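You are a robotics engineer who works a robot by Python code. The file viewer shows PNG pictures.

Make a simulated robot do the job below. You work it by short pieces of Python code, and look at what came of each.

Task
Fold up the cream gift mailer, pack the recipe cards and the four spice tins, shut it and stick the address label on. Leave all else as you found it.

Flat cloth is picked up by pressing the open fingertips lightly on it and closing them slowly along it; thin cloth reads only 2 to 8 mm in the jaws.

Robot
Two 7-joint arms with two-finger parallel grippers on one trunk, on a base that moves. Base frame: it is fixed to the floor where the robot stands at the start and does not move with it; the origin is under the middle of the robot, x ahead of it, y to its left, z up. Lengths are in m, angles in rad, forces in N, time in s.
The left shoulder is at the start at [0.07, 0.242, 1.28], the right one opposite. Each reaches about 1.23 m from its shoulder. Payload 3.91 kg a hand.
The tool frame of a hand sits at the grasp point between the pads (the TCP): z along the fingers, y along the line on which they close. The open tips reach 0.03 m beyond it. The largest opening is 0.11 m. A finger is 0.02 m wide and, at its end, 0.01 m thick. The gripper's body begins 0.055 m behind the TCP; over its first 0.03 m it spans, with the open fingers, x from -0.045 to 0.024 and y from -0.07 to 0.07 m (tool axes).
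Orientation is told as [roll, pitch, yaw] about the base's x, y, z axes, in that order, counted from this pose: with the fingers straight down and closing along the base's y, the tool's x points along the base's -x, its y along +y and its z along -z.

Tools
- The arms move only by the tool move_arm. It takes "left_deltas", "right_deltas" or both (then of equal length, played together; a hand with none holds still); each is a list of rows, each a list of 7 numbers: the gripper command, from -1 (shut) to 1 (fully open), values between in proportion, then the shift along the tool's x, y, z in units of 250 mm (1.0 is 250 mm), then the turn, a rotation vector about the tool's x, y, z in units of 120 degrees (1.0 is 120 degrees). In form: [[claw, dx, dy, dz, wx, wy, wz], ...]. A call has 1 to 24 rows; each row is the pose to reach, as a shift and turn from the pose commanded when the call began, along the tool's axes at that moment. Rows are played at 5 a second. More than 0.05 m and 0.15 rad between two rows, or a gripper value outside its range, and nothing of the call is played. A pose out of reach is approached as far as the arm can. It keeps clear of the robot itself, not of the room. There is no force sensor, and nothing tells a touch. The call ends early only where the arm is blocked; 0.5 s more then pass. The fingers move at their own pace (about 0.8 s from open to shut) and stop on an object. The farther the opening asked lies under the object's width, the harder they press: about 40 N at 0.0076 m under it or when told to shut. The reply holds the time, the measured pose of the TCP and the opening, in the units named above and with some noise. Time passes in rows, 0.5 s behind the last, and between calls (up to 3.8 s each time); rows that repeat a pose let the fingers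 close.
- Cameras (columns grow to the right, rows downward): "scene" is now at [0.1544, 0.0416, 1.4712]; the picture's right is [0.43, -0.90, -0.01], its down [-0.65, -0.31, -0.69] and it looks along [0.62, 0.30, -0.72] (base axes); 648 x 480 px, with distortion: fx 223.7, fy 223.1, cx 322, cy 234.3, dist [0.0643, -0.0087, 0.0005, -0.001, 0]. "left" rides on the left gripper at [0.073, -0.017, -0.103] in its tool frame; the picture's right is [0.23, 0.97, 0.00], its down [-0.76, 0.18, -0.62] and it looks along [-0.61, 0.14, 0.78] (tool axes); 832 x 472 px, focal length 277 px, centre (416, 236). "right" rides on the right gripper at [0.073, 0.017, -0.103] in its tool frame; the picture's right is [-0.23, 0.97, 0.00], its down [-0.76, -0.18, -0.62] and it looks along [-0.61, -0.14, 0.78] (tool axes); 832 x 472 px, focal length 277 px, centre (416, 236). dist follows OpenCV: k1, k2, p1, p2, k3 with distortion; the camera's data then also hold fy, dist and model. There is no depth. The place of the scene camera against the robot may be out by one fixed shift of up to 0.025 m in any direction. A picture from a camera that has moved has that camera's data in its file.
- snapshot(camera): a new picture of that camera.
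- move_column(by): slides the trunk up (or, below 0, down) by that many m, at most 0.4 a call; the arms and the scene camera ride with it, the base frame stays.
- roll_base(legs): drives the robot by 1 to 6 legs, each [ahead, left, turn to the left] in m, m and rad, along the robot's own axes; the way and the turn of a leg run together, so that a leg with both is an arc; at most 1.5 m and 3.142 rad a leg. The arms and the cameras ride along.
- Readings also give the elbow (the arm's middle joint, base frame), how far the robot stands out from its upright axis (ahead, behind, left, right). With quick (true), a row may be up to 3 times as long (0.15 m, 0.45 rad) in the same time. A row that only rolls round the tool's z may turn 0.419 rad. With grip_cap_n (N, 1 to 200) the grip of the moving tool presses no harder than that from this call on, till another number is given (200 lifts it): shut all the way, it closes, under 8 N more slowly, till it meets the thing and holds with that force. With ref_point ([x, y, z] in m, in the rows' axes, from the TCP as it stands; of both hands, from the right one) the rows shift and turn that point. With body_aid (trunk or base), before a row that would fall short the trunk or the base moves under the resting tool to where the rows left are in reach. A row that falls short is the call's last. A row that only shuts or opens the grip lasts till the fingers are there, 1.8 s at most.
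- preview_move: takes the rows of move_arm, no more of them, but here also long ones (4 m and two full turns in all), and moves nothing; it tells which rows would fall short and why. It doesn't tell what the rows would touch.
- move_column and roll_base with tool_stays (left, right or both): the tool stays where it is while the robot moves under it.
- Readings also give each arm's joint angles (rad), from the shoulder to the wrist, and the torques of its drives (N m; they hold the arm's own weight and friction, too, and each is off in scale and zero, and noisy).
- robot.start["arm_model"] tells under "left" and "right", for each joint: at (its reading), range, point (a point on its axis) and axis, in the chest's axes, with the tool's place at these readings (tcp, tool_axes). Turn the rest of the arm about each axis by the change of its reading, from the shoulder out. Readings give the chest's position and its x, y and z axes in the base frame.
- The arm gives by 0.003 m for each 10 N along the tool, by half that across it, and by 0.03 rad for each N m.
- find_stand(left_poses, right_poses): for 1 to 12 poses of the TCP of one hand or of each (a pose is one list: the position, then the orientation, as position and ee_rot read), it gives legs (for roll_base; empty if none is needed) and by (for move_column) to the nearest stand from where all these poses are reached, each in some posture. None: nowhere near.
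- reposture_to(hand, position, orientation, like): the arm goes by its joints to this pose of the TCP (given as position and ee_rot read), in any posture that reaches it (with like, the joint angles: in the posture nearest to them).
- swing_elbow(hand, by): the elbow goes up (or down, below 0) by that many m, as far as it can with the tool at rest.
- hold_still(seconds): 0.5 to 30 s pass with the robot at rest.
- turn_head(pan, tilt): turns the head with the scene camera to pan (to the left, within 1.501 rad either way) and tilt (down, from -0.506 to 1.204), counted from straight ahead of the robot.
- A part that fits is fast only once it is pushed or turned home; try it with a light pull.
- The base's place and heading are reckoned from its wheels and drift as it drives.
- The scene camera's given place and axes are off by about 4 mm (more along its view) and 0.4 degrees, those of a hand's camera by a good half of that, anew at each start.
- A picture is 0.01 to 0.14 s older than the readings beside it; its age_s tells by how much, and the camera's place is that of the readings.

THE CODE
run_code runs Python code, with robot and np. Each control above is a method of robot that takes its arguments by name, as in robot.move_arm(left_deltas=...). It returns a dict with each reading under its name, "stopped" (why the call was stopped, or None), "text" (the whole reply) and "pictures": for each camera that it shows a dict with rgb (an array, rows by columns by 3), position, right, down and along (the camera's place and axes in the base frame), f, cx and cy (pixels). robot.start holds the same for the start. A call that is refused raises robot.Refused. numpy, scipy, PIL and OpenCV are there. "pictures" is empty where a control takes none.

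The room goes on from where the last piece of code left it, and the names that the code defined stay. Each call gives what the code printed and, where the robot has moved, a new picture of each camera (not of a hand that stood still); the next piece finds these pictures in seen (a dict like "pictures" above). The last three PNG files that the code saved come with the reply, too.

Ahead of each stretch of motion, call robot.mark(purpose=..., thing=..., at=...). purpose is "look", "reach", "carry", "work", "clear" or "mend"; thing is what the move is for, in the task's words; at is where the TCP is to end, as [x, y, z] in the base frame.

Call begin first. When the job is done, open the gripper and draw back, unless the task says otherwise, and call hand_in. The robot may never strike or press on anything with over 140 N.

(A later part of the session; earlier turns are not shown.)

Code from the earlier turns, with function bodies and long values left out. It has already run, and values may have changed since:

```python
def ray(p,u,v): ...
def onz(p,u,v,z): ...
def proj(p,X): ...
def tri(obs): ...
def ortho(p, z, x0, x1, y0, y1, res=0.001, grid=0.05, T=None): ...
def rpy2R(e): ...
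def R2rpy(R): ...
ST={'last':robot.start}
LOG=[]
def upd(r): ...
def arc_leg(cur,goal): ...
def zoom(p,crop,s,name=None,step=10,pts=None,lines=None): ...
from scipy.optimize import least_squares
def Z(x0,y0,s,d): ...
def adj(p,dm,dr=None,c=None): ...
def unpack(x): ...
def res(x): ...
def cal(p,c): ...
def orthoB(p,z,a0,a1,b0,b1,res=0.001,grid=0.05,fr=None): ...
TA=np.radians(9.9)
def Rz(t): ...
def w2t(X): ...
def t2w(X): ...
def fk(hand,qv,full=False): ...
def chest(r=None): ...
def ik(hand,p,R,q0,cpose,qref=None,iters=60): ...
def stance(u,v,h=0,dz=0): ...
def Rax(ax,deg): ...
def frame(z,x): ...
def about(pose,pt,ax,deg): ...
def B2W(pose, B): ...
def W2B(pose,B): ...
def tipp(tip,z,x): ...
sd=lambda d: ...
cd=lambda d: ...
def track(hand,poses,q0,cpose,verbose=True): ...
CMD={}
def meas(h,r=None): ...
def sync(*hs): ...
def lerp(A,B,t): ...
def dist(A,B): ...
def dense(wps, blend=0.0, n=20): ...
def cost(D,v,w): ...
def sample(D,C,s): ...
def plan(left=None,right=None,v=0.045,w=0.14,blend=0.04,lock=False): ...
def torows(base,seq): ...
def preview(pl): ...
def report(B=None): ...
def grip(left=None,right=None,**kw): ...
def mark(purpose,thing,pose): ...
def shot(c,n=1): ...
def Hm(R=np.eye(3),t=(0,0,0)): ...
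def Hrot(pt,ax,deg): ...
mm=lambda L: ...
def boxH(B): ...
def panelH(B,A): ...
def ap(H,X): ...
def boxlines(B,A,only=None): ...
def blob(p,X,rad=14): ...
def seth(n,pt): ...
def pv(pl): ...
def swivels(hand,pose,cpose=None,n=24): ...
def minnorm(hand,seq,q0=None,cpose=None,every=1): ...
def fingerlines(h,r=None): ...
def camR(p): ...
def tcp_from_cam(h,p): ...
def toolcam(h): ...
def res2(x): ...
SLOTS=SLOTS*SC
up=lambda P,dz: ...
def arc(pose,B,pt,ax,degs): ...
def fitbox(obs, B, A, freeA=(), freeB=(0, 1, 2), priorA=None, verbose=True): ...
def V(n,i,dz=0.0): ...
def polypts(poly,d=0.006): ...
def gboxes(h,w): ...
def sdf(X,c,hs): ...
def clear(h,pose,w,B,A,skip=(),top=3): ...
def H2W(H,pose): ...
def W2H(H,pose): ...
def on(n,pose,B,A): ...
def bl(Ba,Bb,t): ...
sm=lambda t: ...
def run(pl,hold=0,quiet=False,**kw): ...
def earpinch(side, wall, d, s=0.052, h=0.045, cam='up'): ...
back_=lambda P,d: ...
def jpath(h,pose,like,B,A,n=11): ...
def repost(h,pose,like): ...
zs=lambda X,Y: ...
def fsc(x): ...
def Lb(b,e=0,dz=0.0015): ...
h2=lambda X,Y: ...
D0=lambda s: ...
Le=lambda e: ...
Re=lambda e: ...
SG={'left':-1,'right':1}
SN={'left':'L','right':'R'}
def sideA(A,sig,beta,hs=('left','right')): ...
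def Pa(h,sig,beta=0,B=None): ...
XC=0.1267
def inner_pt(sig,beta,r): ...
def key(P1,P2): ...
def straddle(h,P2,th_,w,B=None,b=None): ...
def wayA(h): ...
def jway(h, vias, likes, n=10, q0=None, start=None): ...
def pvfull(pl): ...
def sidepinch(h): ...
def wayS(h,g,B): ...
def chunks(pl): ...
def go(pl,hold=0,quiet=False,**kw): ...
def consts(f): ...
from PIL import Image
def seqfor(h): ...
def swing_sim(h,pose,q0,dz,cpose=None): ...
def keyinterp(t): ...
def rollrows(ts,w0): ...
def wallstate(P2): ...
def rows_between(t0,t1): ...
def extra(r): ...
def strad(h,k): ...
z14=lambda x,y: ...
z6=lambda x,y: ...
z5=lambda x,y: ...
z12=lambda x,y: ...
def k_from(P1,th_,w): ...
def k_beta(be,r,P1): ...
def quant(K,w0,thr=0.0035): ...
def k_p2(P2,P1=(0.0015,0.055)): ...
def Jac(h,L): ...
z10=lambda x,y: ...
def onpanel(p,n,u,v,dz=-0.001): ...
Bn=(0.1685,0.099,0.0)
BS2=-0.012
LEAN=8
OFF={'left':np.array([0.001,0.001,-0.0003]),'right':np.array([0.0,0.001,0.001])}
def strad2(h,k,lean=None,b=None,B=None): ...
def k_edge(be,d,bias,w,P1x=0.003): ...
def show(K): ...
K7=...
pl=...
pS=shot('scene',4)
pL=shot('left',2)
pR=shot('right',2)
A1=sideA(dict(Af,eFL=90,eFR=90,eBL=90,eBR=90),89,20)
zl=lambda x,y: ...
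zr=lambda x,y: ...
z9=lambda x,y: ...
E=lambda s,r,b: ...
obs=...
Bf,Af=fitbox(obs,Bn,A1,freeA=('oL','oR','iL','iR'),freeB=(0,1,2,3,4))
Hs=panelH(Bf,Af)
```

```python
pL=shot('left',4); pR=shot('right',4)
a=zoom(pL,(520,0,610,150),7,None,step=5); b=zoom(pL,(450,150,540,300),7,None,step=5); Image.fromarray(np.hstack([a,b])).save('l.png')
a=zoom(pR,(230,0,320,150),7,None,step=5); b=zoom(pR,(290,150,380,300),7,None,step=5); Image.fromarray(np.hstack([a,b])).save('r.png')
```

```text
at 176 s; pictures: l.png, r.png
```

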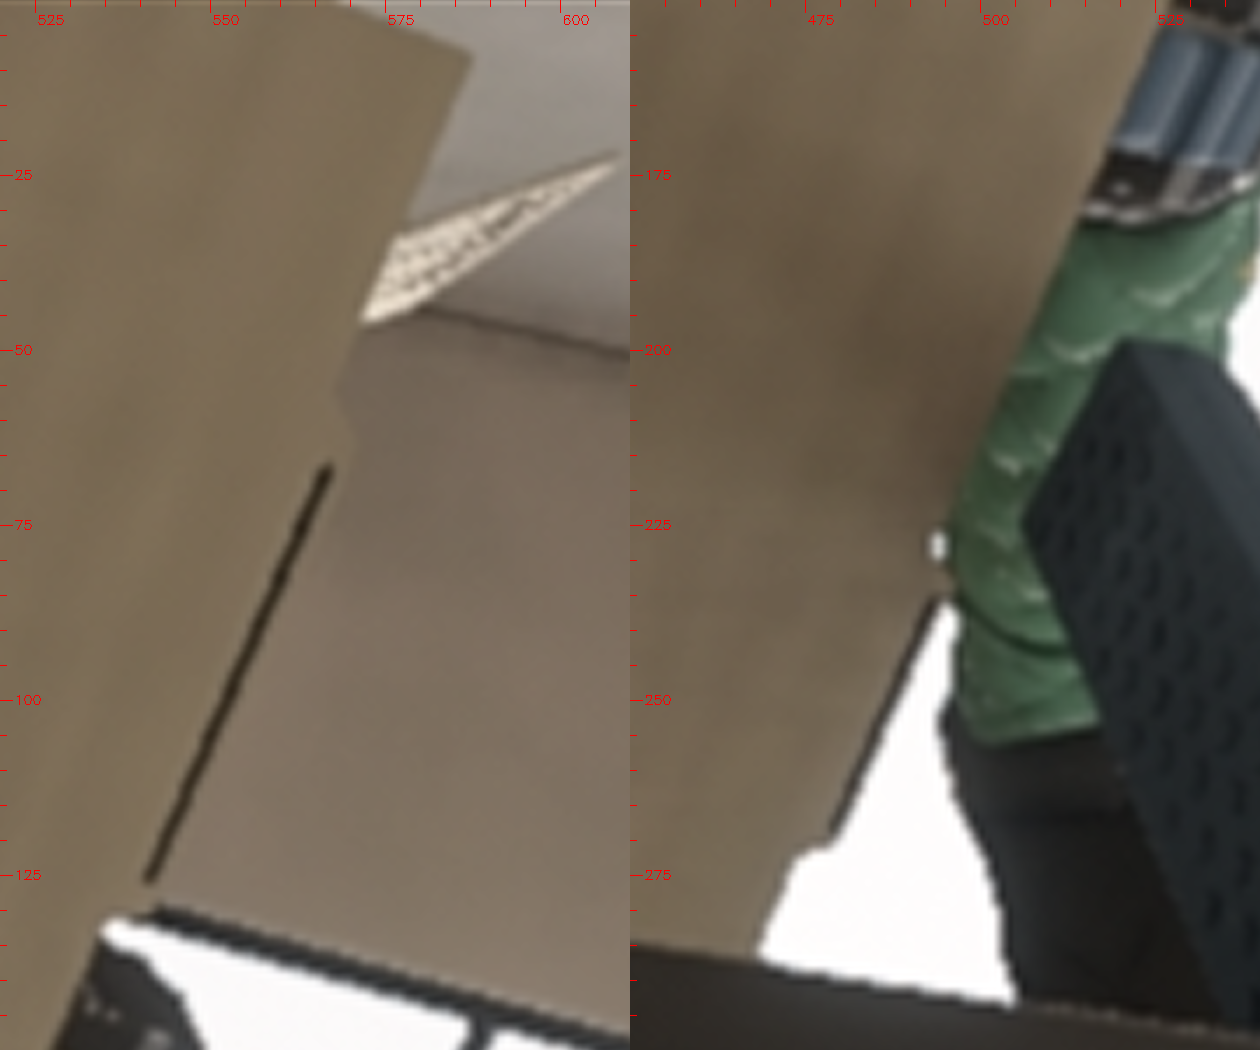

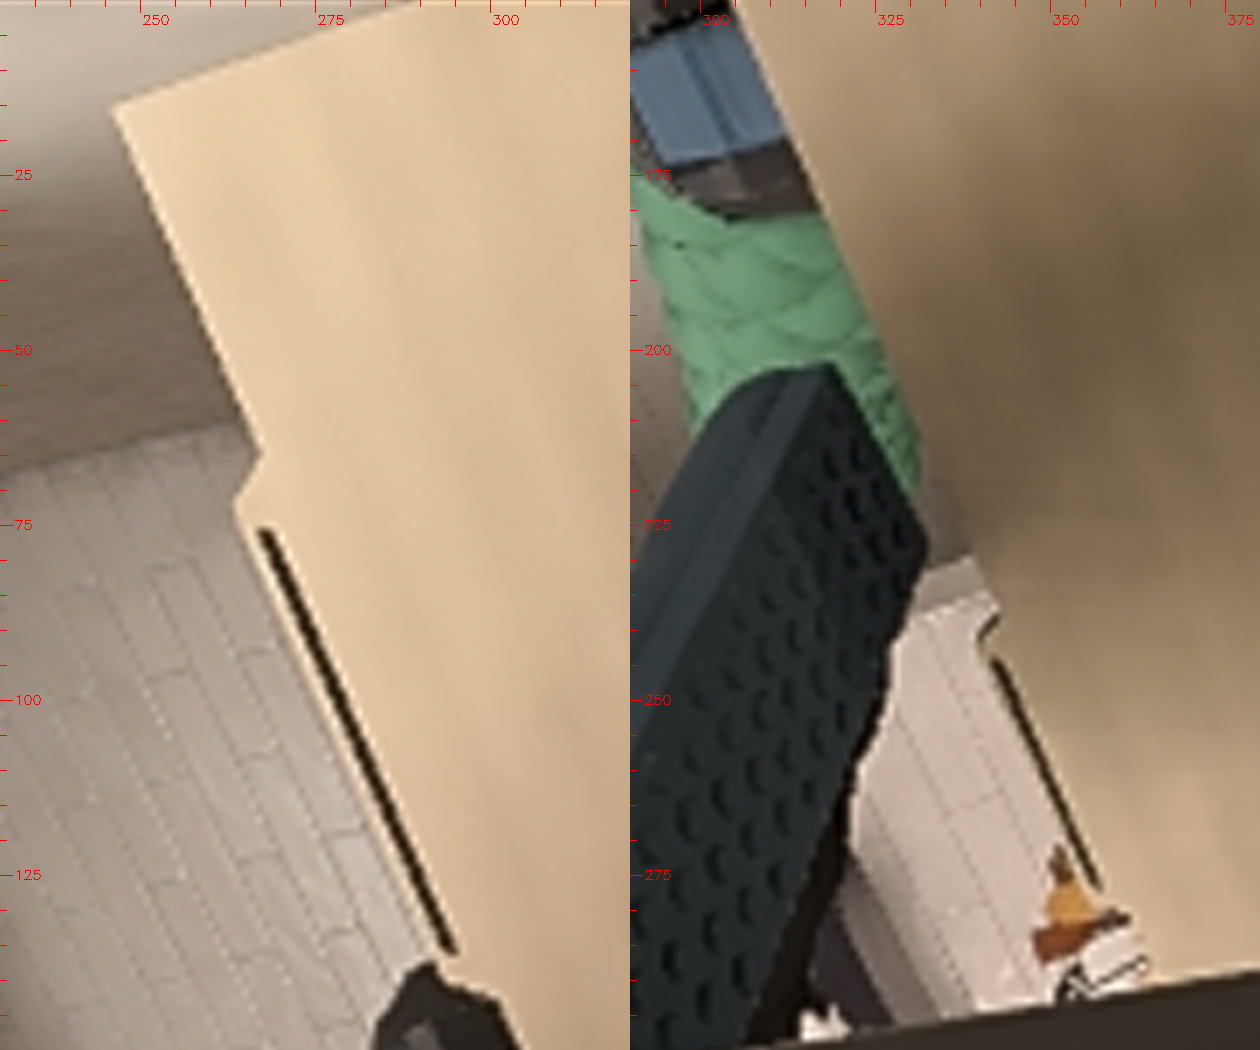

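```python
def edgefit(h,p,marks):
    T=tcp_from_cam(h,p); s=SG[h]
    def line(x):
        c=B2W((np.array([s*(XC+x[0]),x[2],x[1]]),np.eye(3)),Bn)[0]; d=Rz(TA)@np.array([x[3],1,x[4]]); return c,d/np.linalg.norm(d)
    def f(x):
        c,d=line(x); return np.r_[np.concatenate([proj(p,c+b*d)-[u,v] for b,u,v in marks]),x[3]/0.02*0.5,x[4]/0.02*0.5]
    so=least_squares(f,[-0.027,0.162,0,0,0],x_scale=[.001,.001,.001,.01,.01]); c,d=line(so.x)
    X=(np.array([c+b*d for b in(-0.025,-0.015,-0.005)])-T[0])@T[1]
    print(h,'x,z,b,slopes',np.round(so.x,4),'res',np.round(so.fun,1),'in tool',np.round(X*1000,1).tolist())
    return so.x
a7=lambda x0,y0,off:(lambda x,y:(x0+(x-off)/7,y0+y/7))
l1,l2,r1,r2=a7(520,0,0),a7(450,150,630),a7(230,0,0),a7(290,150,630)
eL=edgefit('left',pL,[(0.0753,*l1(472,56)),(0.0591,*l1(335,392)),(0.0269,*l1(97,930)),(-0.0269,*l2(928,560)),(-0.0591,*l2(793,857))])
eR=edgefit('right',pR,[(0.0753,*r1(111,107)),(0.0591,*r1(261,454)),(0.0269,*r1(497,1000)),(-0.0269,*r2(1000,612)),(-0.0591,*r2(1130,918))])
```

```text
left x,z,b,slopes [-0.0296  0.1626  0.0036  0.0131  0.0011] res [ 0.5  0.1 -0.5 -0.3 -0.1  0.6 -0.2 -0.8  0.3  0.4  0.3  0. ] in tool [[-8.5, 47.5, 24.1], [1.4, 47.6, 25.6], [11.3, 47.7, 27.0]]
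right x,z,b,slopes [-0.0245  0.1639  0.0015  0.0078  0.0015] res [ 0.1  0.4 -0.2 -0.6  0.3 -0.1 -0.1  0.6 -0.  -0.3  0.2  0. ] in tool [[-11.6, -45.8, 19.4], [-1.7, -45.9, 20.7], [8.2, -45.9, 22.0]]
at 176 s; pictures: none, as the robot has not moved
```

```python
OFF={'left':np.array([0.001,0.001,-0.0004]),'right':np.array([0.0,0.001,-0.0005])}
Bn=(0.1688,0.1005,0.0)
SCHED=[(28,2.5,0.11),(35,2.5,0.11),(42,2.5,0.11),(49,2.5,0.11),(56,2.3,0.11),(63,2.2,0.11),(70,2,0.1065),(77,2,0.103),(84,2,0.103),(91,2,0.0995),
       (98,1.8,0.096),(105,1.8,0.0925),(112,1.6,0.086),(119,1.5,0.0795),(126,1.5,0.0735)]
def edgekeys(h):
    b0,d={'left':(22,0.008),'right':(18.5,0.009)}[h]
    return [k_edge(b0,d,-0.002,0.11),k_edge(b0+0.5,d,0.002,0.11)]+[k_edge(be,d,bi/1000,w) for be,bi,w in SCHED]
KE={h:edgekeys(h) for h in('left','right')}
show(KE['left']); print(); show(KE['right'][:4])
for h in KE:
    seq=[strad2(h,k) for k in KE[h]]
    print([tuple(float(x) for x in np.round(dist(a,b),3)) for a,b in zip([CMD[h]]+seq[:-1],seq)])
    minnorm(h,seq,every=4)
for k,be in zip(KE['right'],[20,20]+[s[0] for s in SCHED]):
    ps=strad2('right',k); A=sideA(dict(Af,B=54+36*np.clip((be-30)/90,0,1),F=64+20*np.clip((be-30)/90,0,1)),90,be)
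    print(be,clear('right',ps[:2],k[2],Bn,A,top=6))
```

```text
[-0.0377  0.1608] [0.003  0.0586] 21.7 0.11
[-0.0369  0.1569] [0.003  0.0544] 21.2 0.11
[-0.0434  0.1529] [0.003  0.0532] 25.0 0.11
[-0.0515  0.1475] [0.003 0.052] 29.7 0.11
[-0.0589  0.1412] [0.003  0.0503] 34.3 0.11
[-0.0656  0.134 ] [0.003 0.048] 38.6 0.11
[-0.0715  0.1262] [0.003  0.0453] 42.6 0.11
[-0.0764  0.1178] [0.003  0.0417] 46.2 0.11
[-0.0803  0.1086] [0.003  0.0423] 51.4 0.1065
[-0.0828  0.0991] [0.003  0.0421] 56.5 0.103
[-0.0846  0.0895] [0.003  0.0353] 58.3 0.103
[-0.085   0.0796] [0.003  0.0332] 62.2 0.0995
[-0.0845  0.0697] [0.003  0.0301] 65.7 0.096
[-0.0827  0.06  ] [0.003  0.0252] 67.9 0.0925
[-0.0795  0.0504] [0.003  0.0262] 73.7 0.086
[-0.0751  0.0413] [0.003  0.0266] 79.4 0.0795
[-0.0689  0.0328] [0.003  0.0176] 78.1 0.0735

[-0.0339  0.1624] [0.003  0.0588] 19.6 0.11
[-0.0333  0.1585] [0.003  0.0546] 19.3 0.11
[-0.0443  0.1524] [0.003  0.0531] 25.5 0.11
[-0.0523  0.1469] [0.003  0.0519] 30.2 0.11
[(0.007, 0.012), (0.004, 0.008), (0.004, 0.065), (0.005, 0.083), (0.005, 0.079), (0.005, 0.075), (0.006, 0.071), (0.006, 0.063), (0.005, 0.091), (0.005, 0.087), (0.008, 0.032), (0.005, 0.068), (0.006, 0.06), (0.007, 0.039), (0.004, 0.101), (0.004, 0.1), (0.01, 0.022)]
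0 [ 0.79  0.88 -1.3   1.86 -1.03  0.47  0.28] 0.000 [-0.53 -0.24  1.1 ]
4 [ 1.03  0.86 -1.57  1.9  -1.4   0.43  0.7 ] 0.000 [-0.52 -0.19  1.17]
8 [ 1.18  0.78 -1.72  1.92 -1.84  0.61  1.18] 0.000 [-0.49 -0.14  1.2 ]
12 [ 1.23  0.7  -1.77  1.91 -2.    0.83  1.34] 0.000 [-0.45 -0.1   1.21]
16 [ 1.27  0.62 -1.83  1.88 -2.06  1.01  1.41] 0.000 [-0.42 -0.08  1.21]
[(0.008, 0.025), (0.004, 0.006), (0.007, 0.108), (0.005, 0.083), (0.005, 0.079), (0.005, 0.075), (0.006, 0.071), (0.006, 0.063), (0.005, 0.091), (0.005, 0.088), (0.008, 0.032), (0.005, 0.068), (0.006, 0.06), (0.007, 0.039), (0.004, 0.101), (0.004, 0.099), (0.01, 0.03)]
0 [ 0.58  1.   -1.03  1.82 -0.85  0.67  0.06] 0.000 [ 0.79 -0.32  1.1 ]
4 [ 0.79  1.02 -1.27  1.89 -1.24  0.61  0.44] 0.000 [ 0.79 -0.28  1.15]
8 [ 0.95  0.97 -1.43  1.93 -1.7   0.74  0.87] 0.000 [ 0.78 -0.23  1.17]
12 [ 1.01  0.9  -1.5   1.94 -1.94  0.93  1.07] 0.000 [ 0.75 -0.2   1.17]
16 [ 1.05  0.84 -1.56  1.92 -2.08  1.1   1.17] 0.000 [ 0.73 -0.17  1.17]
20 [(0, 'iR', 'tip-'), (2, 'oR', 'tip+'), (4, 'eFR', 'tip+'), (22, 'sR', 'tip+'), (25, 'eBR', 'tip+'), (48, 'base', 'tip+')]
20 [(-4, 'iR', 'tip-'), (1, 'oR', 'tip+'), (3, 'eFR', 'tip+'), (25, 'eBR', 'tip+'), (26, 'sR', 'tip+'), (43, 'base', 'tip+')]
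28 [(-4, 'iR', 'tip-'), (2, 'oR', 'tip+'), (3, 'eFR', 'tip+'), (25, 'eBR', 'tip+'), (27, 'sR', 'tip+'), (42, 'base', 'tip+')]
35 [(-4, 'iR', 'tip-'), (2, 'oR', 'tip+'), (3, 'eFR', 'tip+'), (23, 'eBR', 'tip+'), (27, 'sR', 'tip+'), (41, 'base', 'tip+')]
42 [(-4, 'iR', 'tip-'), (1, 'oR', 'tip+'), (3, 'eFR', 'tip+'), (21, 'eBR', 'tip+'), (27, 'sR', 'tip+'), (40, 'base', 'tip+')]
49 [(-4, 'iR', 'tip-'), (1, 'oR', 'tip+'), (3, 'eFR', 'tip+'), (19, 'eBR', 'tip+'), (28, 'sR', 'tip+'), (38, 'base', 'tip+')]
56 [(-4, 'iR', 'tip-'), (2, 'oR', 'tip+'), (3, 'eFR', 'tip+'), (18, 'eBR', 'tip+'), (28, 'sR', 'fin+'), (36, 'base', 'tip+')]
63 [(-3, 'iR', 'tip-'), (2, 'oR', 'tip+'), (3, 'eFR', 'tip+'), (16, 'eBR', 'tip+'), (29, 'sR', 'fin+'), (33, 'base', 'tip+')]
70 [(-3, 'iR', 'tip-'), (1, 'oR', 'tip+'), (4, 'eFR', 'tip+'), (16, 'eBR', 'tip+'), (26, 'sR', 'fin+'), (35, 'base', 'tip+')]
77 [(-3, 'iR', 'tip-'), (2, 'oR', 'tip+'), (4, 'eFR', 'tip+'), (15, 'eBR', 'tip+'), (23, 'sR', 'fin+'), (35, 'base', 'tip+')]
84 [(-3, 'iR', 'tip-'), (2, 'oR', 'tip+'), (3, 'eFR', 'tip+'), (13, 'eBR', 'tip+'), (26, 'sR', 'fin+'), (29, 'base', 'tip+')]
91 [(-3, 'iR', 'tip-'), (2, 'oR', 'tip+'), (3, 'eFR', 'tip+'), (11, 'eBR', 'tip+'), (24, 'sR', 'fin+'), (28, 'base', 'tip+')]
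98 [(-2, 'iR', 'tip-'), (2, 'oR', 'tip+'), (4, 'eFR', 'tip+'), (10, 'eBR', 'tip+'), (23, 'sR', 'fin+'), (25, 'table', 'tip+')]
105 [(-2, 'iR', 'tip-'), (1, 'oR', 'tip+'), (3, 'eFR', 'tip+'), (9, 'eBR', 'tip+'), (21, 'base', 'tip+'), (21, 'table', 'tip+')]
112 [(-2, 'iR', 'tip-'), (2, 'oR', 'tip+'), (4, 'eFR', 'tip+'), (8, 'eBR', 'tip+'), (16, 'dR', 'cam'), (17, 'sR', 'fin+')]
119 [(-2, 'iR', 'tip-'), (2, 'oR', 'tip+'), (4, 'eFR', 'tip+'), (7, 'eBR', 'tip+'), (9, 'dR', 'cam'), (9, 'lid', 'cam')]
126 [(-3, 'iR', 'tip-'), (2, 'oR', 'tip+'), (4, 'eFR', 'tip+'), (7, 'dR', 'cam'), (7, 'eBR', 'tip+'), (8, 'lid', 'cam')]
at 176 s; pictures: none, as the robot has not moved
```

```python
pl={h:[strad2(h,k) for k in KE[h][:8]] for h in KE}
pl={h:s[:2]+[s[1]]+s[2:] for h,s in pl.items()}
mark('work','inner side walls of the gift mailer',pl['right'][-1])
r=go(pl)
pS=shot('scene',4); pL=shot('left',2); pR=shot('right',2)
A1=sideA(dict(Af,eFL=90,eFR=90,eBL=100,eBR=100),89,63)
a=zoom(pS,(285,230,390,315),8,None,step=5,lines=boxlines(Bn,A1)); b=zoom(pS,(285,230,390,315),8,None,step=5)
Image.fromarray(np.hstack([a,b])).save('s.png')
zoom(pL,(200,0,700,330),3,'l.png',lines=boxlines(Bn,A1,only=['oL','sL','iL']))
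zoom(pR,(130,0,630,330),3,'r.png',lines=boxlines(Bn,A1,only=['oR','sR','iR']))
```

```text
left tcp(table) [0.0576 0.0842 0.9064] err mm [-1.7 -1.2  4.6] deg [ 0.2  0.8 -0.3] grip 0.1099 q [ 1.17  0.82 -1.7   1.95 -1.78  0.54  1.11] tau [35.09, 7.74, 18.5, 8.8, 0.65, -0.27, -0.15] elbow [-0.5  -0.15  1.2 ]
right tcp(table) [0.2801 0.0832 0.9028] err mm [ 1.3 -2.1  1.4] deg [-0.  -0.4  0. ] grip 0.11 q [ 0.93  1.   -1.4   1.95 -1.61  0.67  0.78] tau [28.54, 11.22, 14.5, 6.85, 0.56, -0.39, -0.28] elbow [ 0.79 -0.25  1.17]
clock 177.9 chest z 1.3582
at 179 s; pictures: scene, right, left, s.png, l.png, r.png
```

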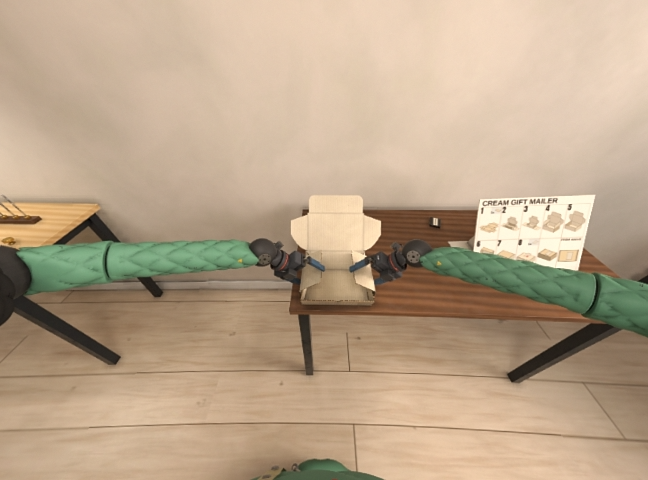

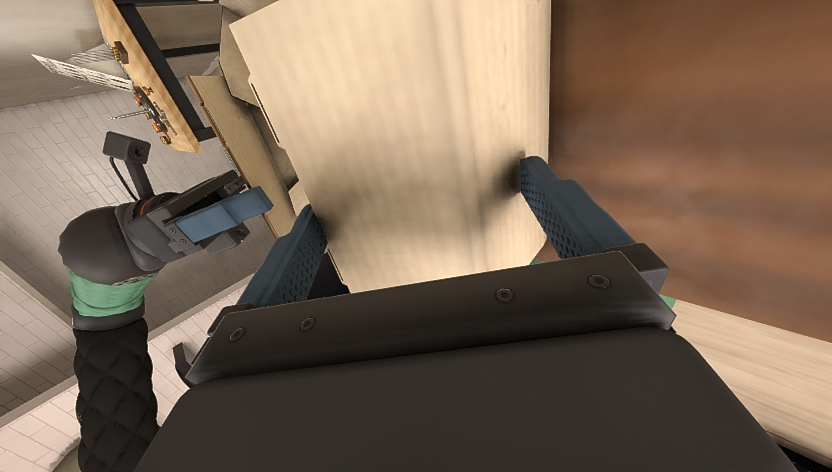

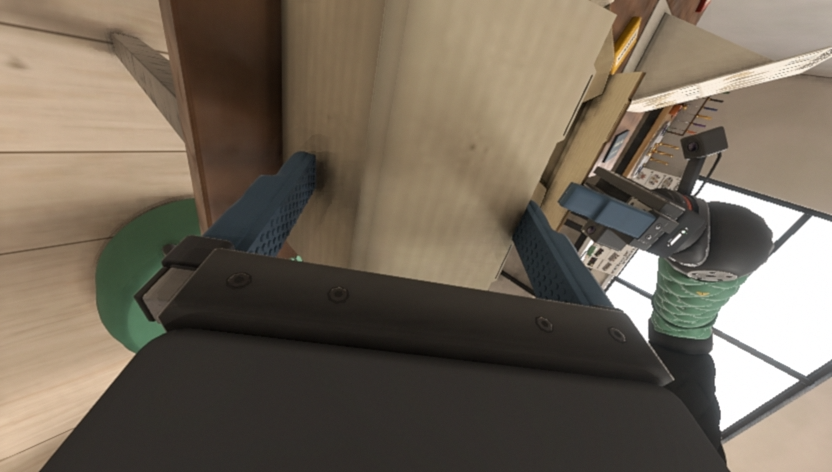

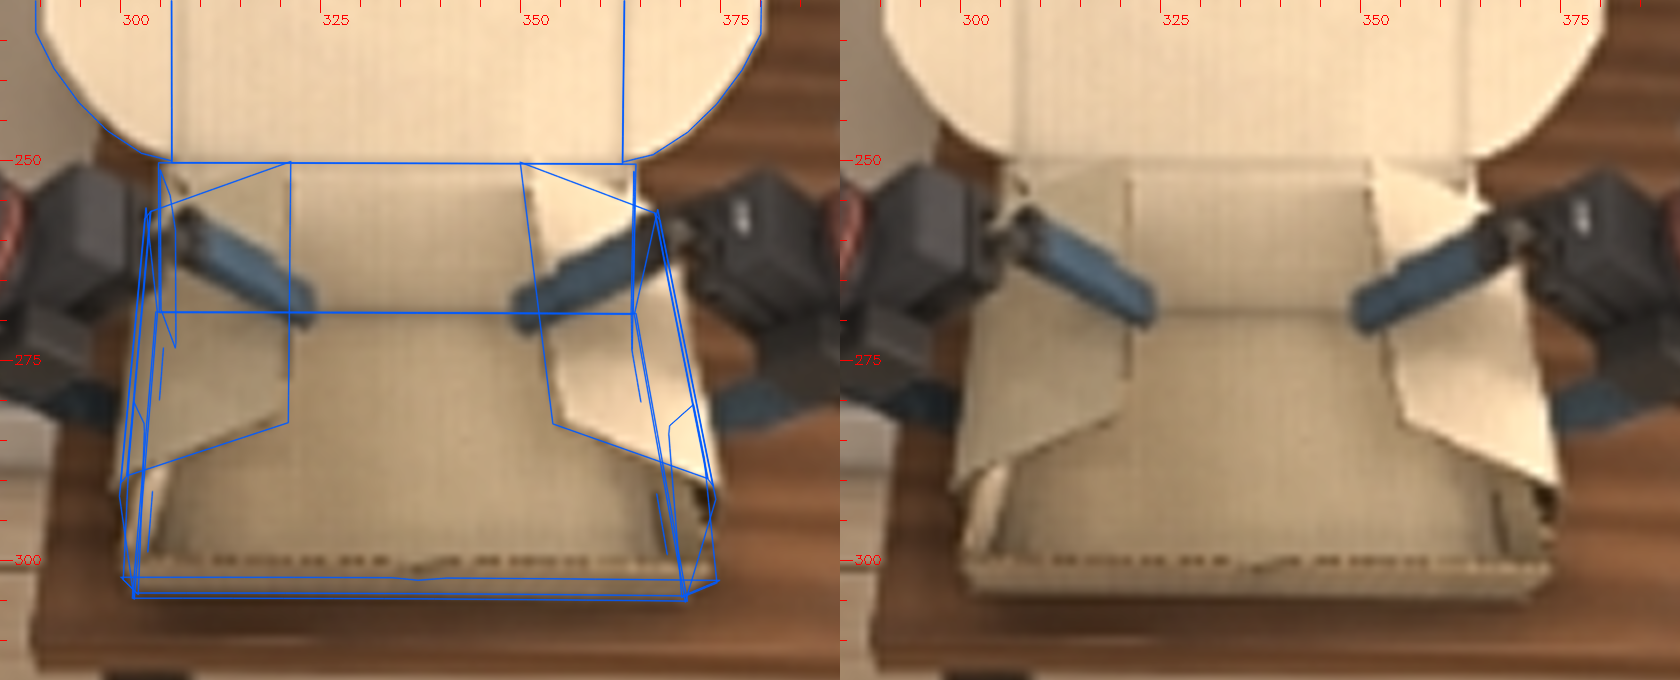

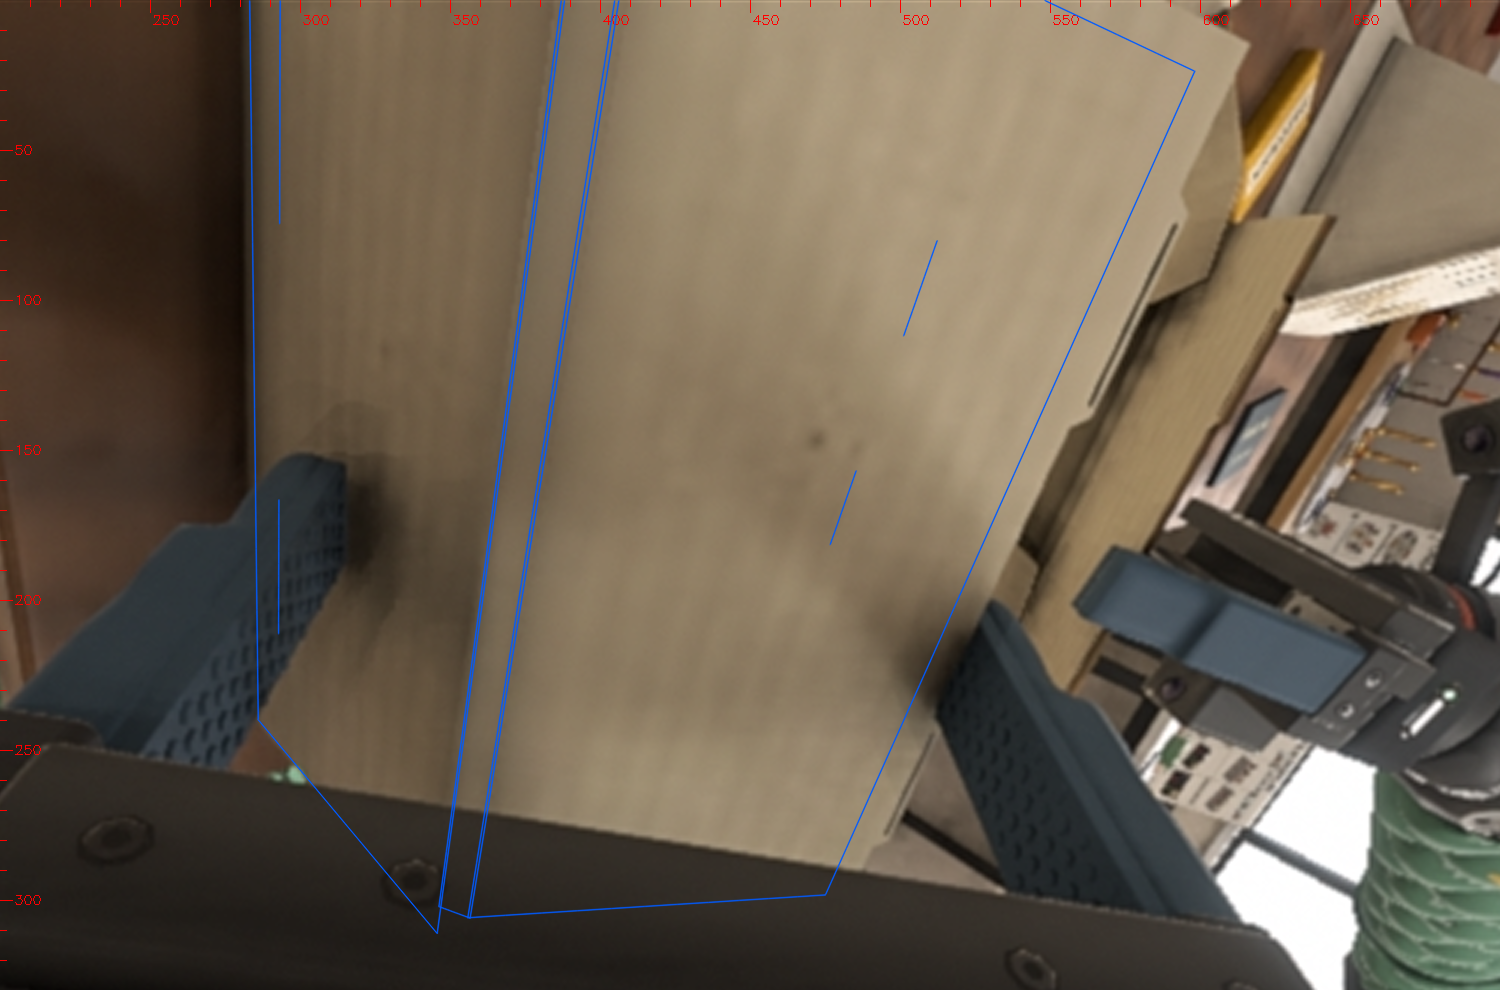

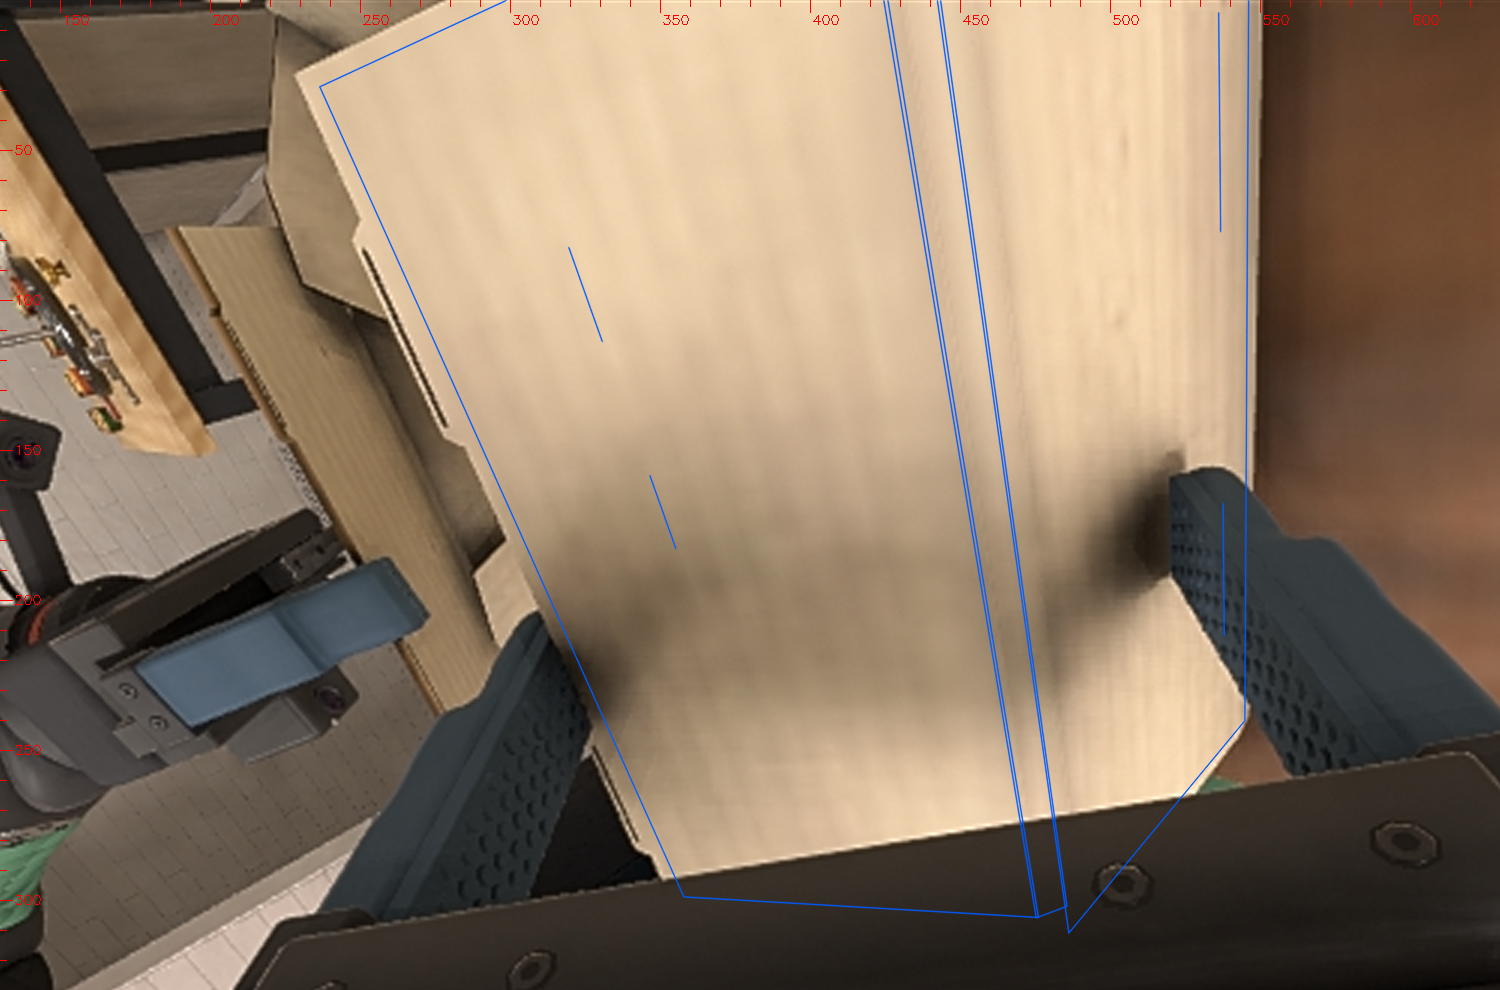

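```python
def lead(seq):
    return [(p,R,seq[min(i+1,len(seq)-1)][2]) for i,(p,R,w) in enumerate(seq)]
pl={h:lead([strad2(h,k) for k in KE[h][7:13]]) for h in KE}
mark('work','inner side walls of the gift mailer',pl['right'][-1])
r=go(pl)
pS=shot('scene',4); pL=shot('left',2); pR=shot('right',2)
A1=sideA(dict(Af,F=80,B=75,eFL=90,eFR=90,eBL=100,eBR=100),89,98)
a=zoom(pS,(280,185,395,315),7,None,step=5,lines=boxlines(Bn,A1)); b=zoom(pS,(280,185,395,315),7,None,step=5)
Image.fromarray(np.hstack([a,b])).save('s.png')
zoom(pL,(200,0,700,330),3,'l.png')
zoom(pR,(130,0,630,330),3,'r.png')
```

```text
left tcp(table) [0.0757 0.0855 0.8945] err mm [ 4.1  0.1 16.9] deg [ 0.5 -2.  -0.3] grip 0.1011 q [ 1.24  0.71 -1.76  1.94 -2.    0.82  1.34] tau [19.55, 21.28, -8.58, -4.88, -0.25, 4.72, -0.33] elbow [-0.46 -0.11  1.21]
right tcp(table) [0.2612 0.0848 0.8923] err mm [-5.4 -0.6 15.3] deg [ 0.2  2.  -0.1] grip 0.1007 q [ 1.01  0.92 -1.47  1.97 -1.94  0.92  1.08] tau [12.26, 24.31, -4.38, -6.79, -1.65, 5.71, -0.73] elbow [ 0.76 -0.2   1.17]
clock 180.6 chest z 1.3588
at 181 s; pictures: scene, right, left, s.png, l.png, r.png
```

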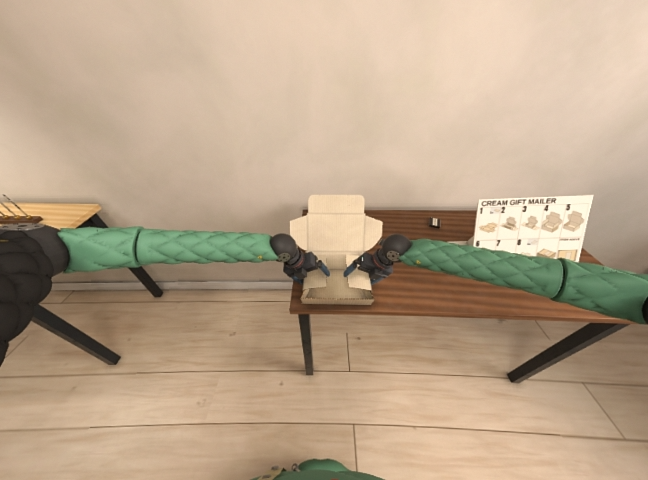

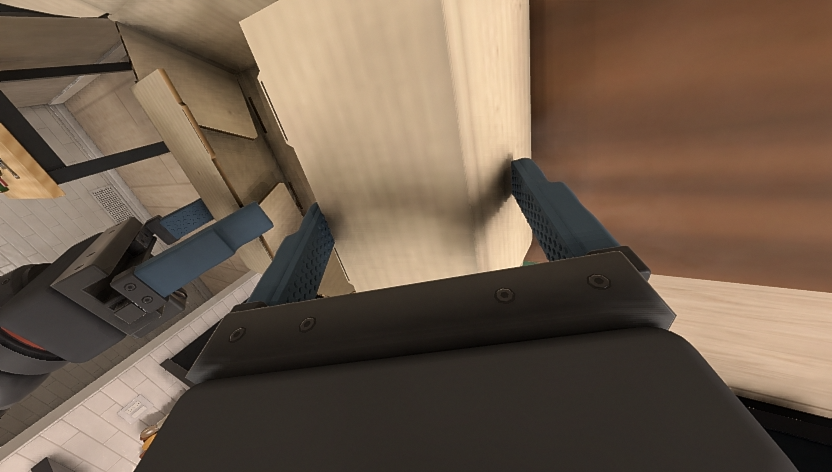

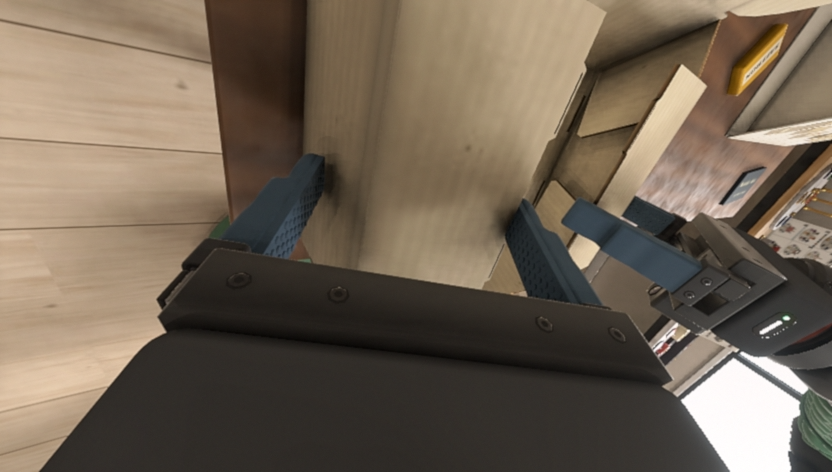

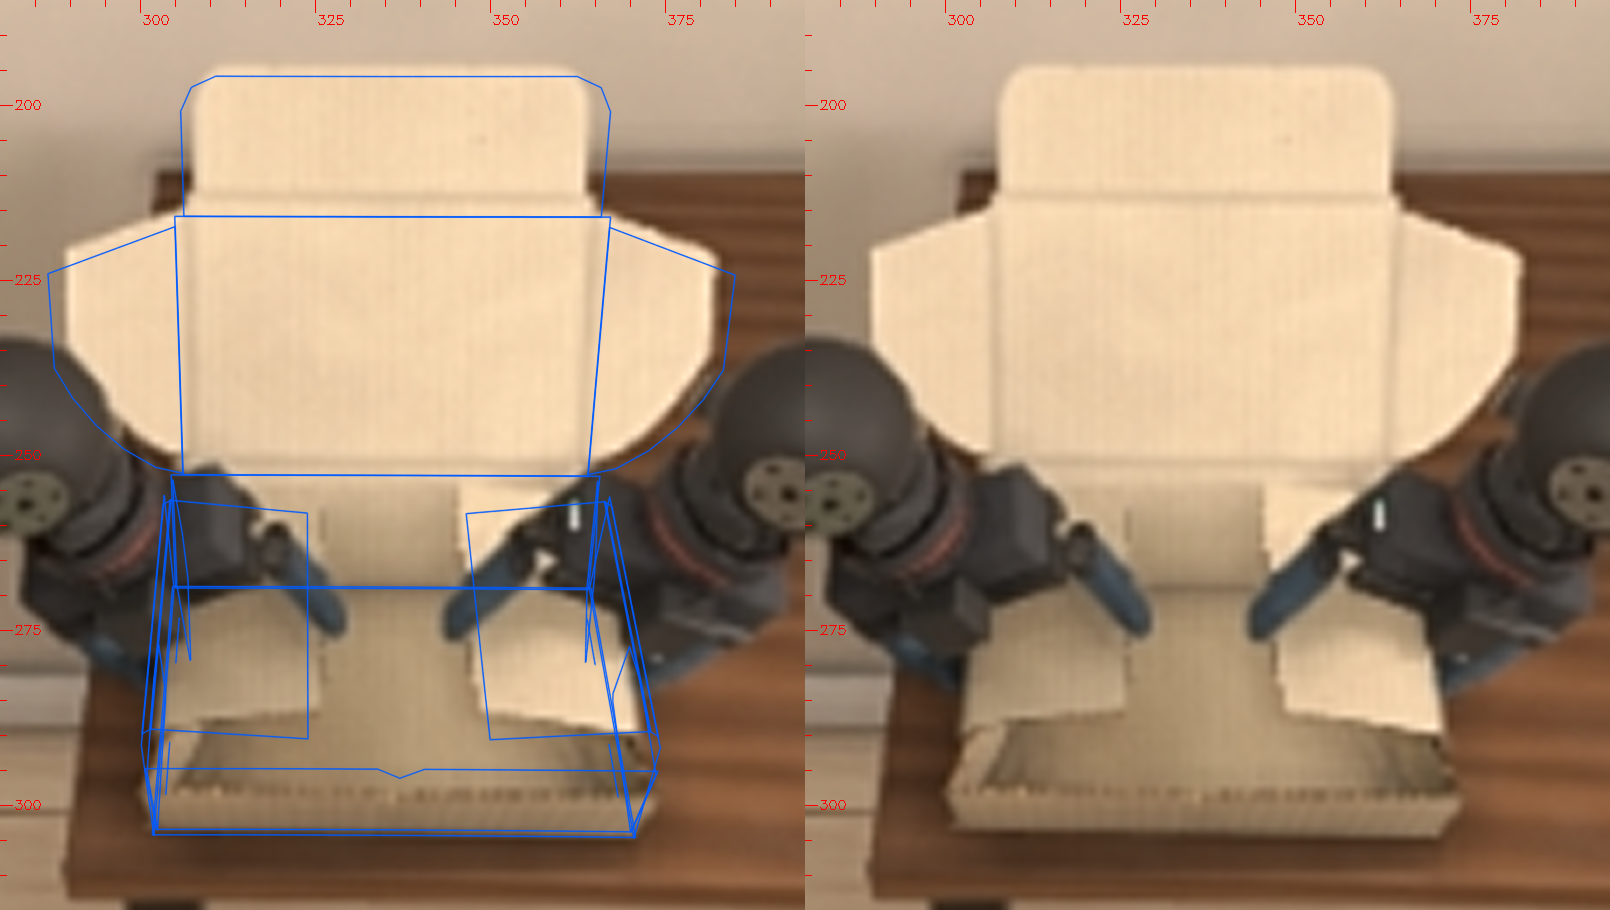

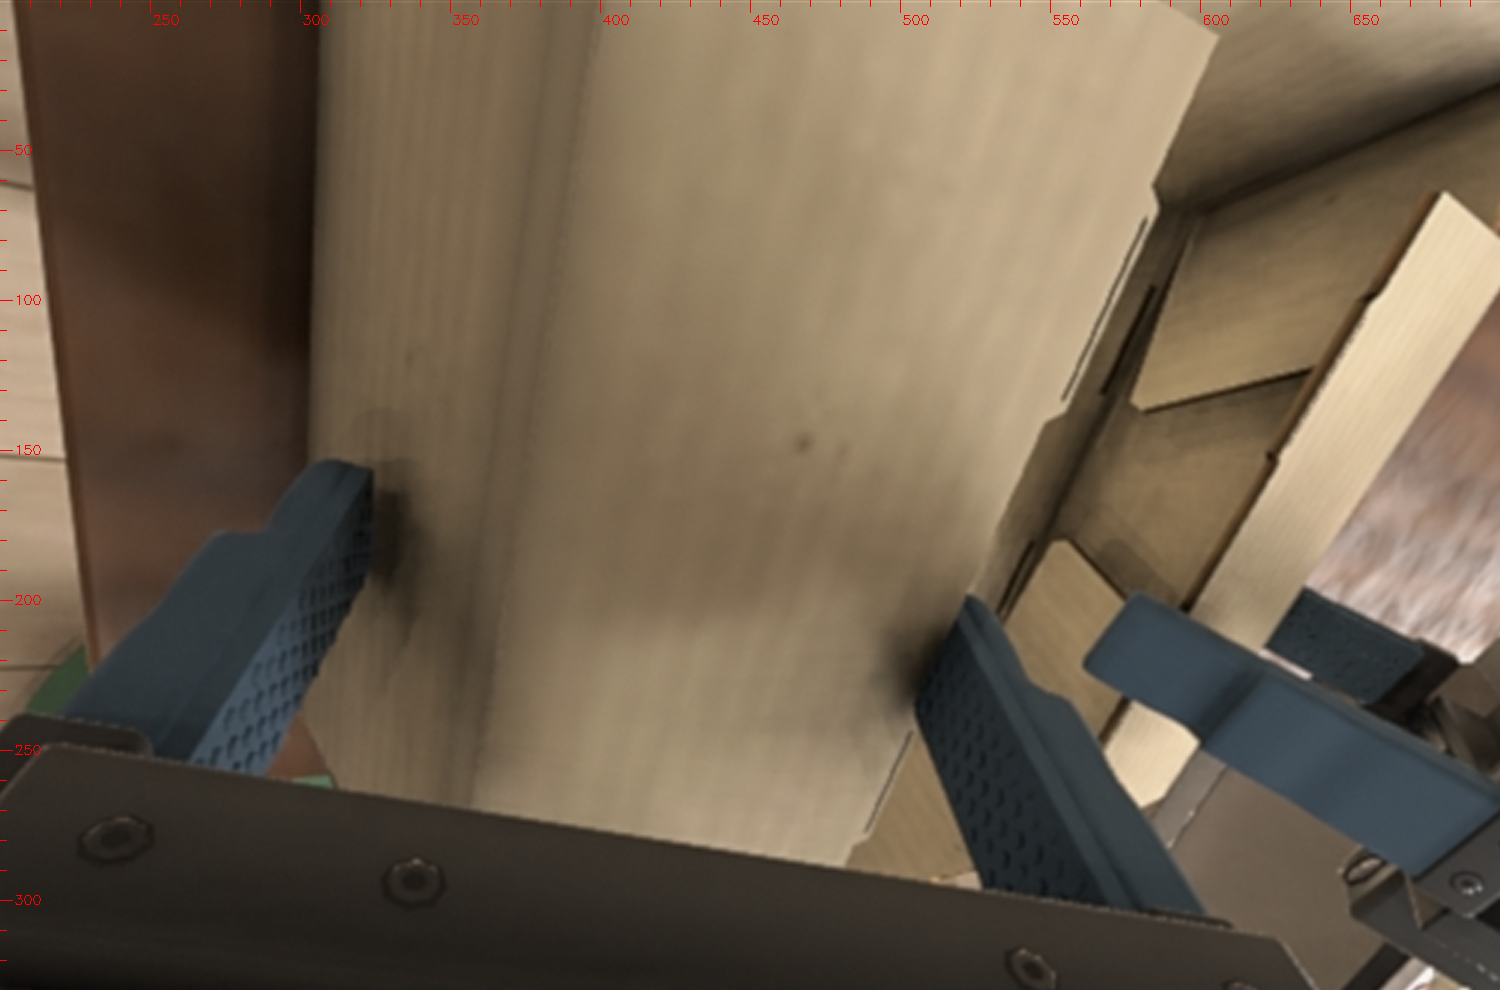

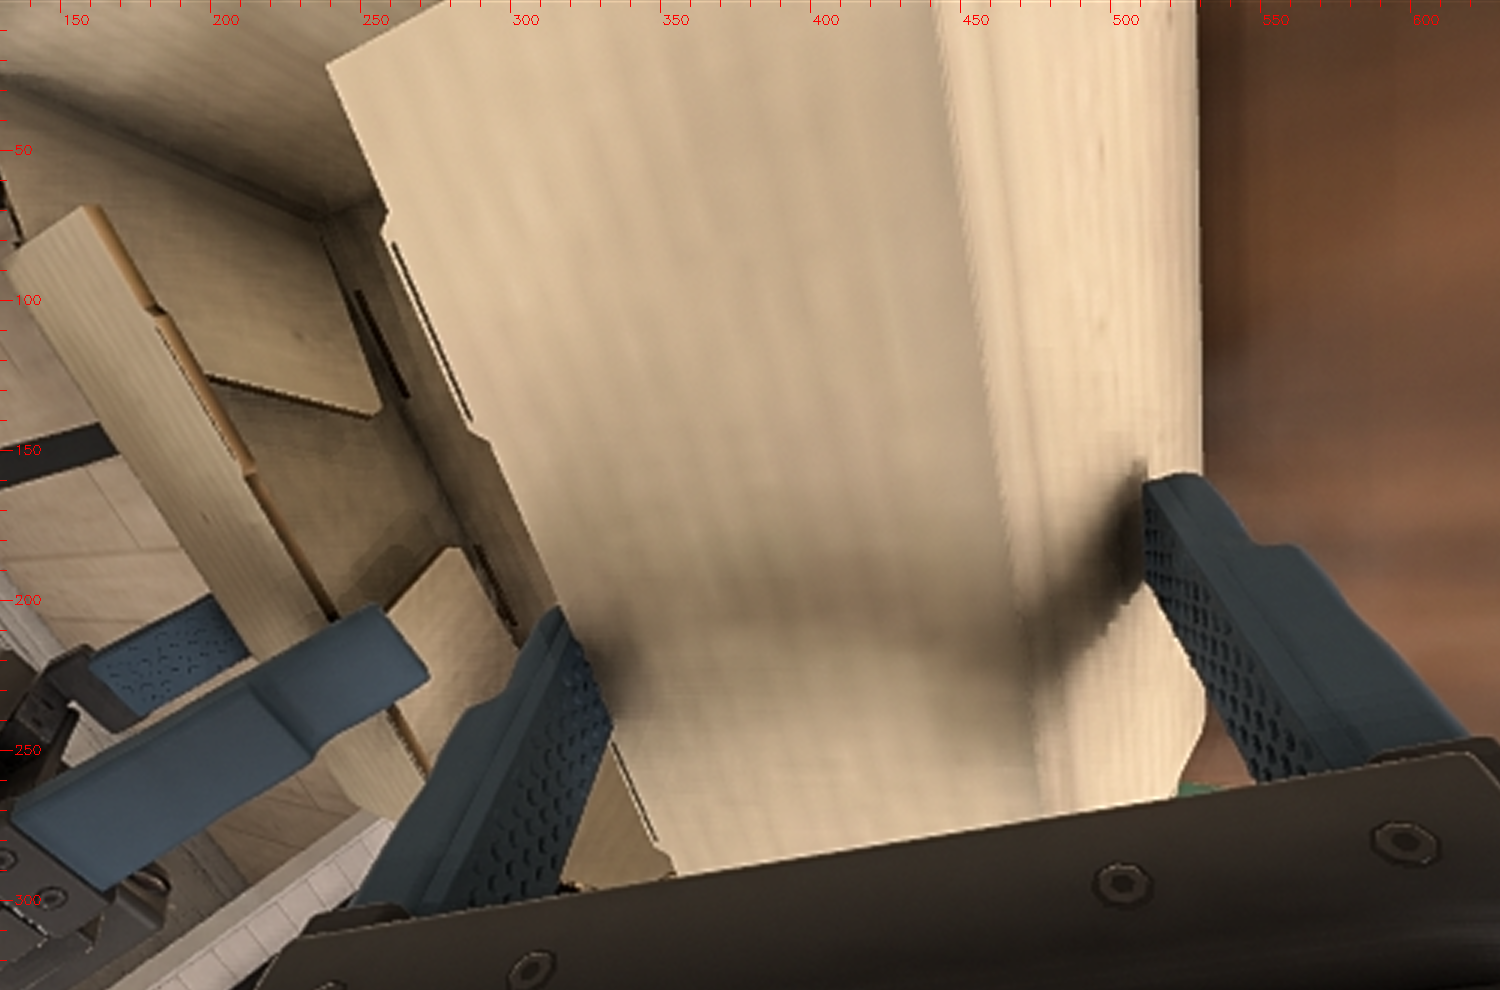

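```python
def gravfeat(h,L):
    q=np.array(L[h+'_joint angles']); cp,cR=chest(L); pp,RR,pts,axs=fk(h,q,True); g=cR.T@np.array([0,0,-9.81])
    # point masses at elbow, wrist, mid hand
    P=[(pts[3],3),(pts[5],5),(pp-RR[:,2]*0.12,7),(pp-RR[:,2]*0.1+RR[:,0]*0.08,7)]
    return np.array([[ -(np.cross(axs[j],X-pts[j])@g) if j<n else 0 for X,n in P] for j in range(7)])
GM={}
for h in('left','right'):
    Ls=[L for L in LOG[:-1] if h+'_joint torques' in L][-70:]
    F=np.array([gravfeat(h,L) for L in Ls]); T=np.array([L[h+'_joint torques'] for L in Ls])
    A=np.concatenate([np.c_[f,np.eye(7)] for f in F]); wj=np.tile([1,1,1,1,4,4,4],len(Ls))
    x=np.linalg.lstsq(A*wj[:,None],T.ravel()*wj,rcond=None)[0]; GM[h]=x
    print(h,np.round(x,2),'rms',np.round((A@x-T.ravel()).reshape(-1,7).std(0),2))
def force(h,L=None):
    L=L or ST['last']; q=np.array(L[h+'_joint angles']); cp,cR=chest(L); pp,RR,pts,axs=fk(h,q,True)
    d=np.array(L[h+'_joint torques'])-np.c_[gravfeat(h,L),np.eye(7)]@GM[h]
    J=np.r_[np.cross(axs,pp-pts).T,axs.T]; wj=np.array([.5,.5,.6,.6,2.5,2.5,3])
    A=np.r_[J.T*wj[:,None],np.c_[np.zeros((3,3)),np.eye(3)*1.0]]
    x=-np.linalg.lstsq(A,np.r_[d*wj,0,0,0],rcond=None)[0]
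    return np.round((cR@x[:3])@Rz(TA),1)
for L in LOG[-8:]: print(L['clock'],force('left',L),force('right',L))
zoom(pL,(560,0,760,250),5,'l.png'); zoom(pR,(90,0,320,250),5,'r.png')
```

```text
left [ 6.36  2.91  1.62 -0.06 -8.43  1.04 -0.11  3.27  0.52  0.31 -0.37] rms [2.03 0.9  2.14 0.99 0.25 0.29 0.12]
right [ 5.72  2.01  1.18  0.05 -0.05 -0.03  0.54 -0.12  0.07 -0.04 -0.3 ] rms [1.62 0.96 1.25 1.08 0.34 0.21 0.11]
163.5 [-0.1 -1.6  5.4] [-0.  -1.5  4.5]
165.7 [-1.6 -1.4 -1.7] [ 0.3 -1.1 -0.6]
167.5 [ 0.4 -0.2  1.1] [1.3 0.5 0.2]
169.4 [ 1.1 -0.4  6.4] [0.1 1.1 6.7]
172.2 [ 1.  -0.6 -1.3] [ 0.6 -0.4 -0.8]
175.6 [-1.9 -0.1 -1. ] [-0.5  2.6 -0.7]
177.9 [-3.4 -3.5  9.5] [ 5.6 -0.8  6.3]
180.6 [16.  -3.8 48.6] [-15.4   3.1  37.1]
at 181 s; pictures: l.png, r.png
```

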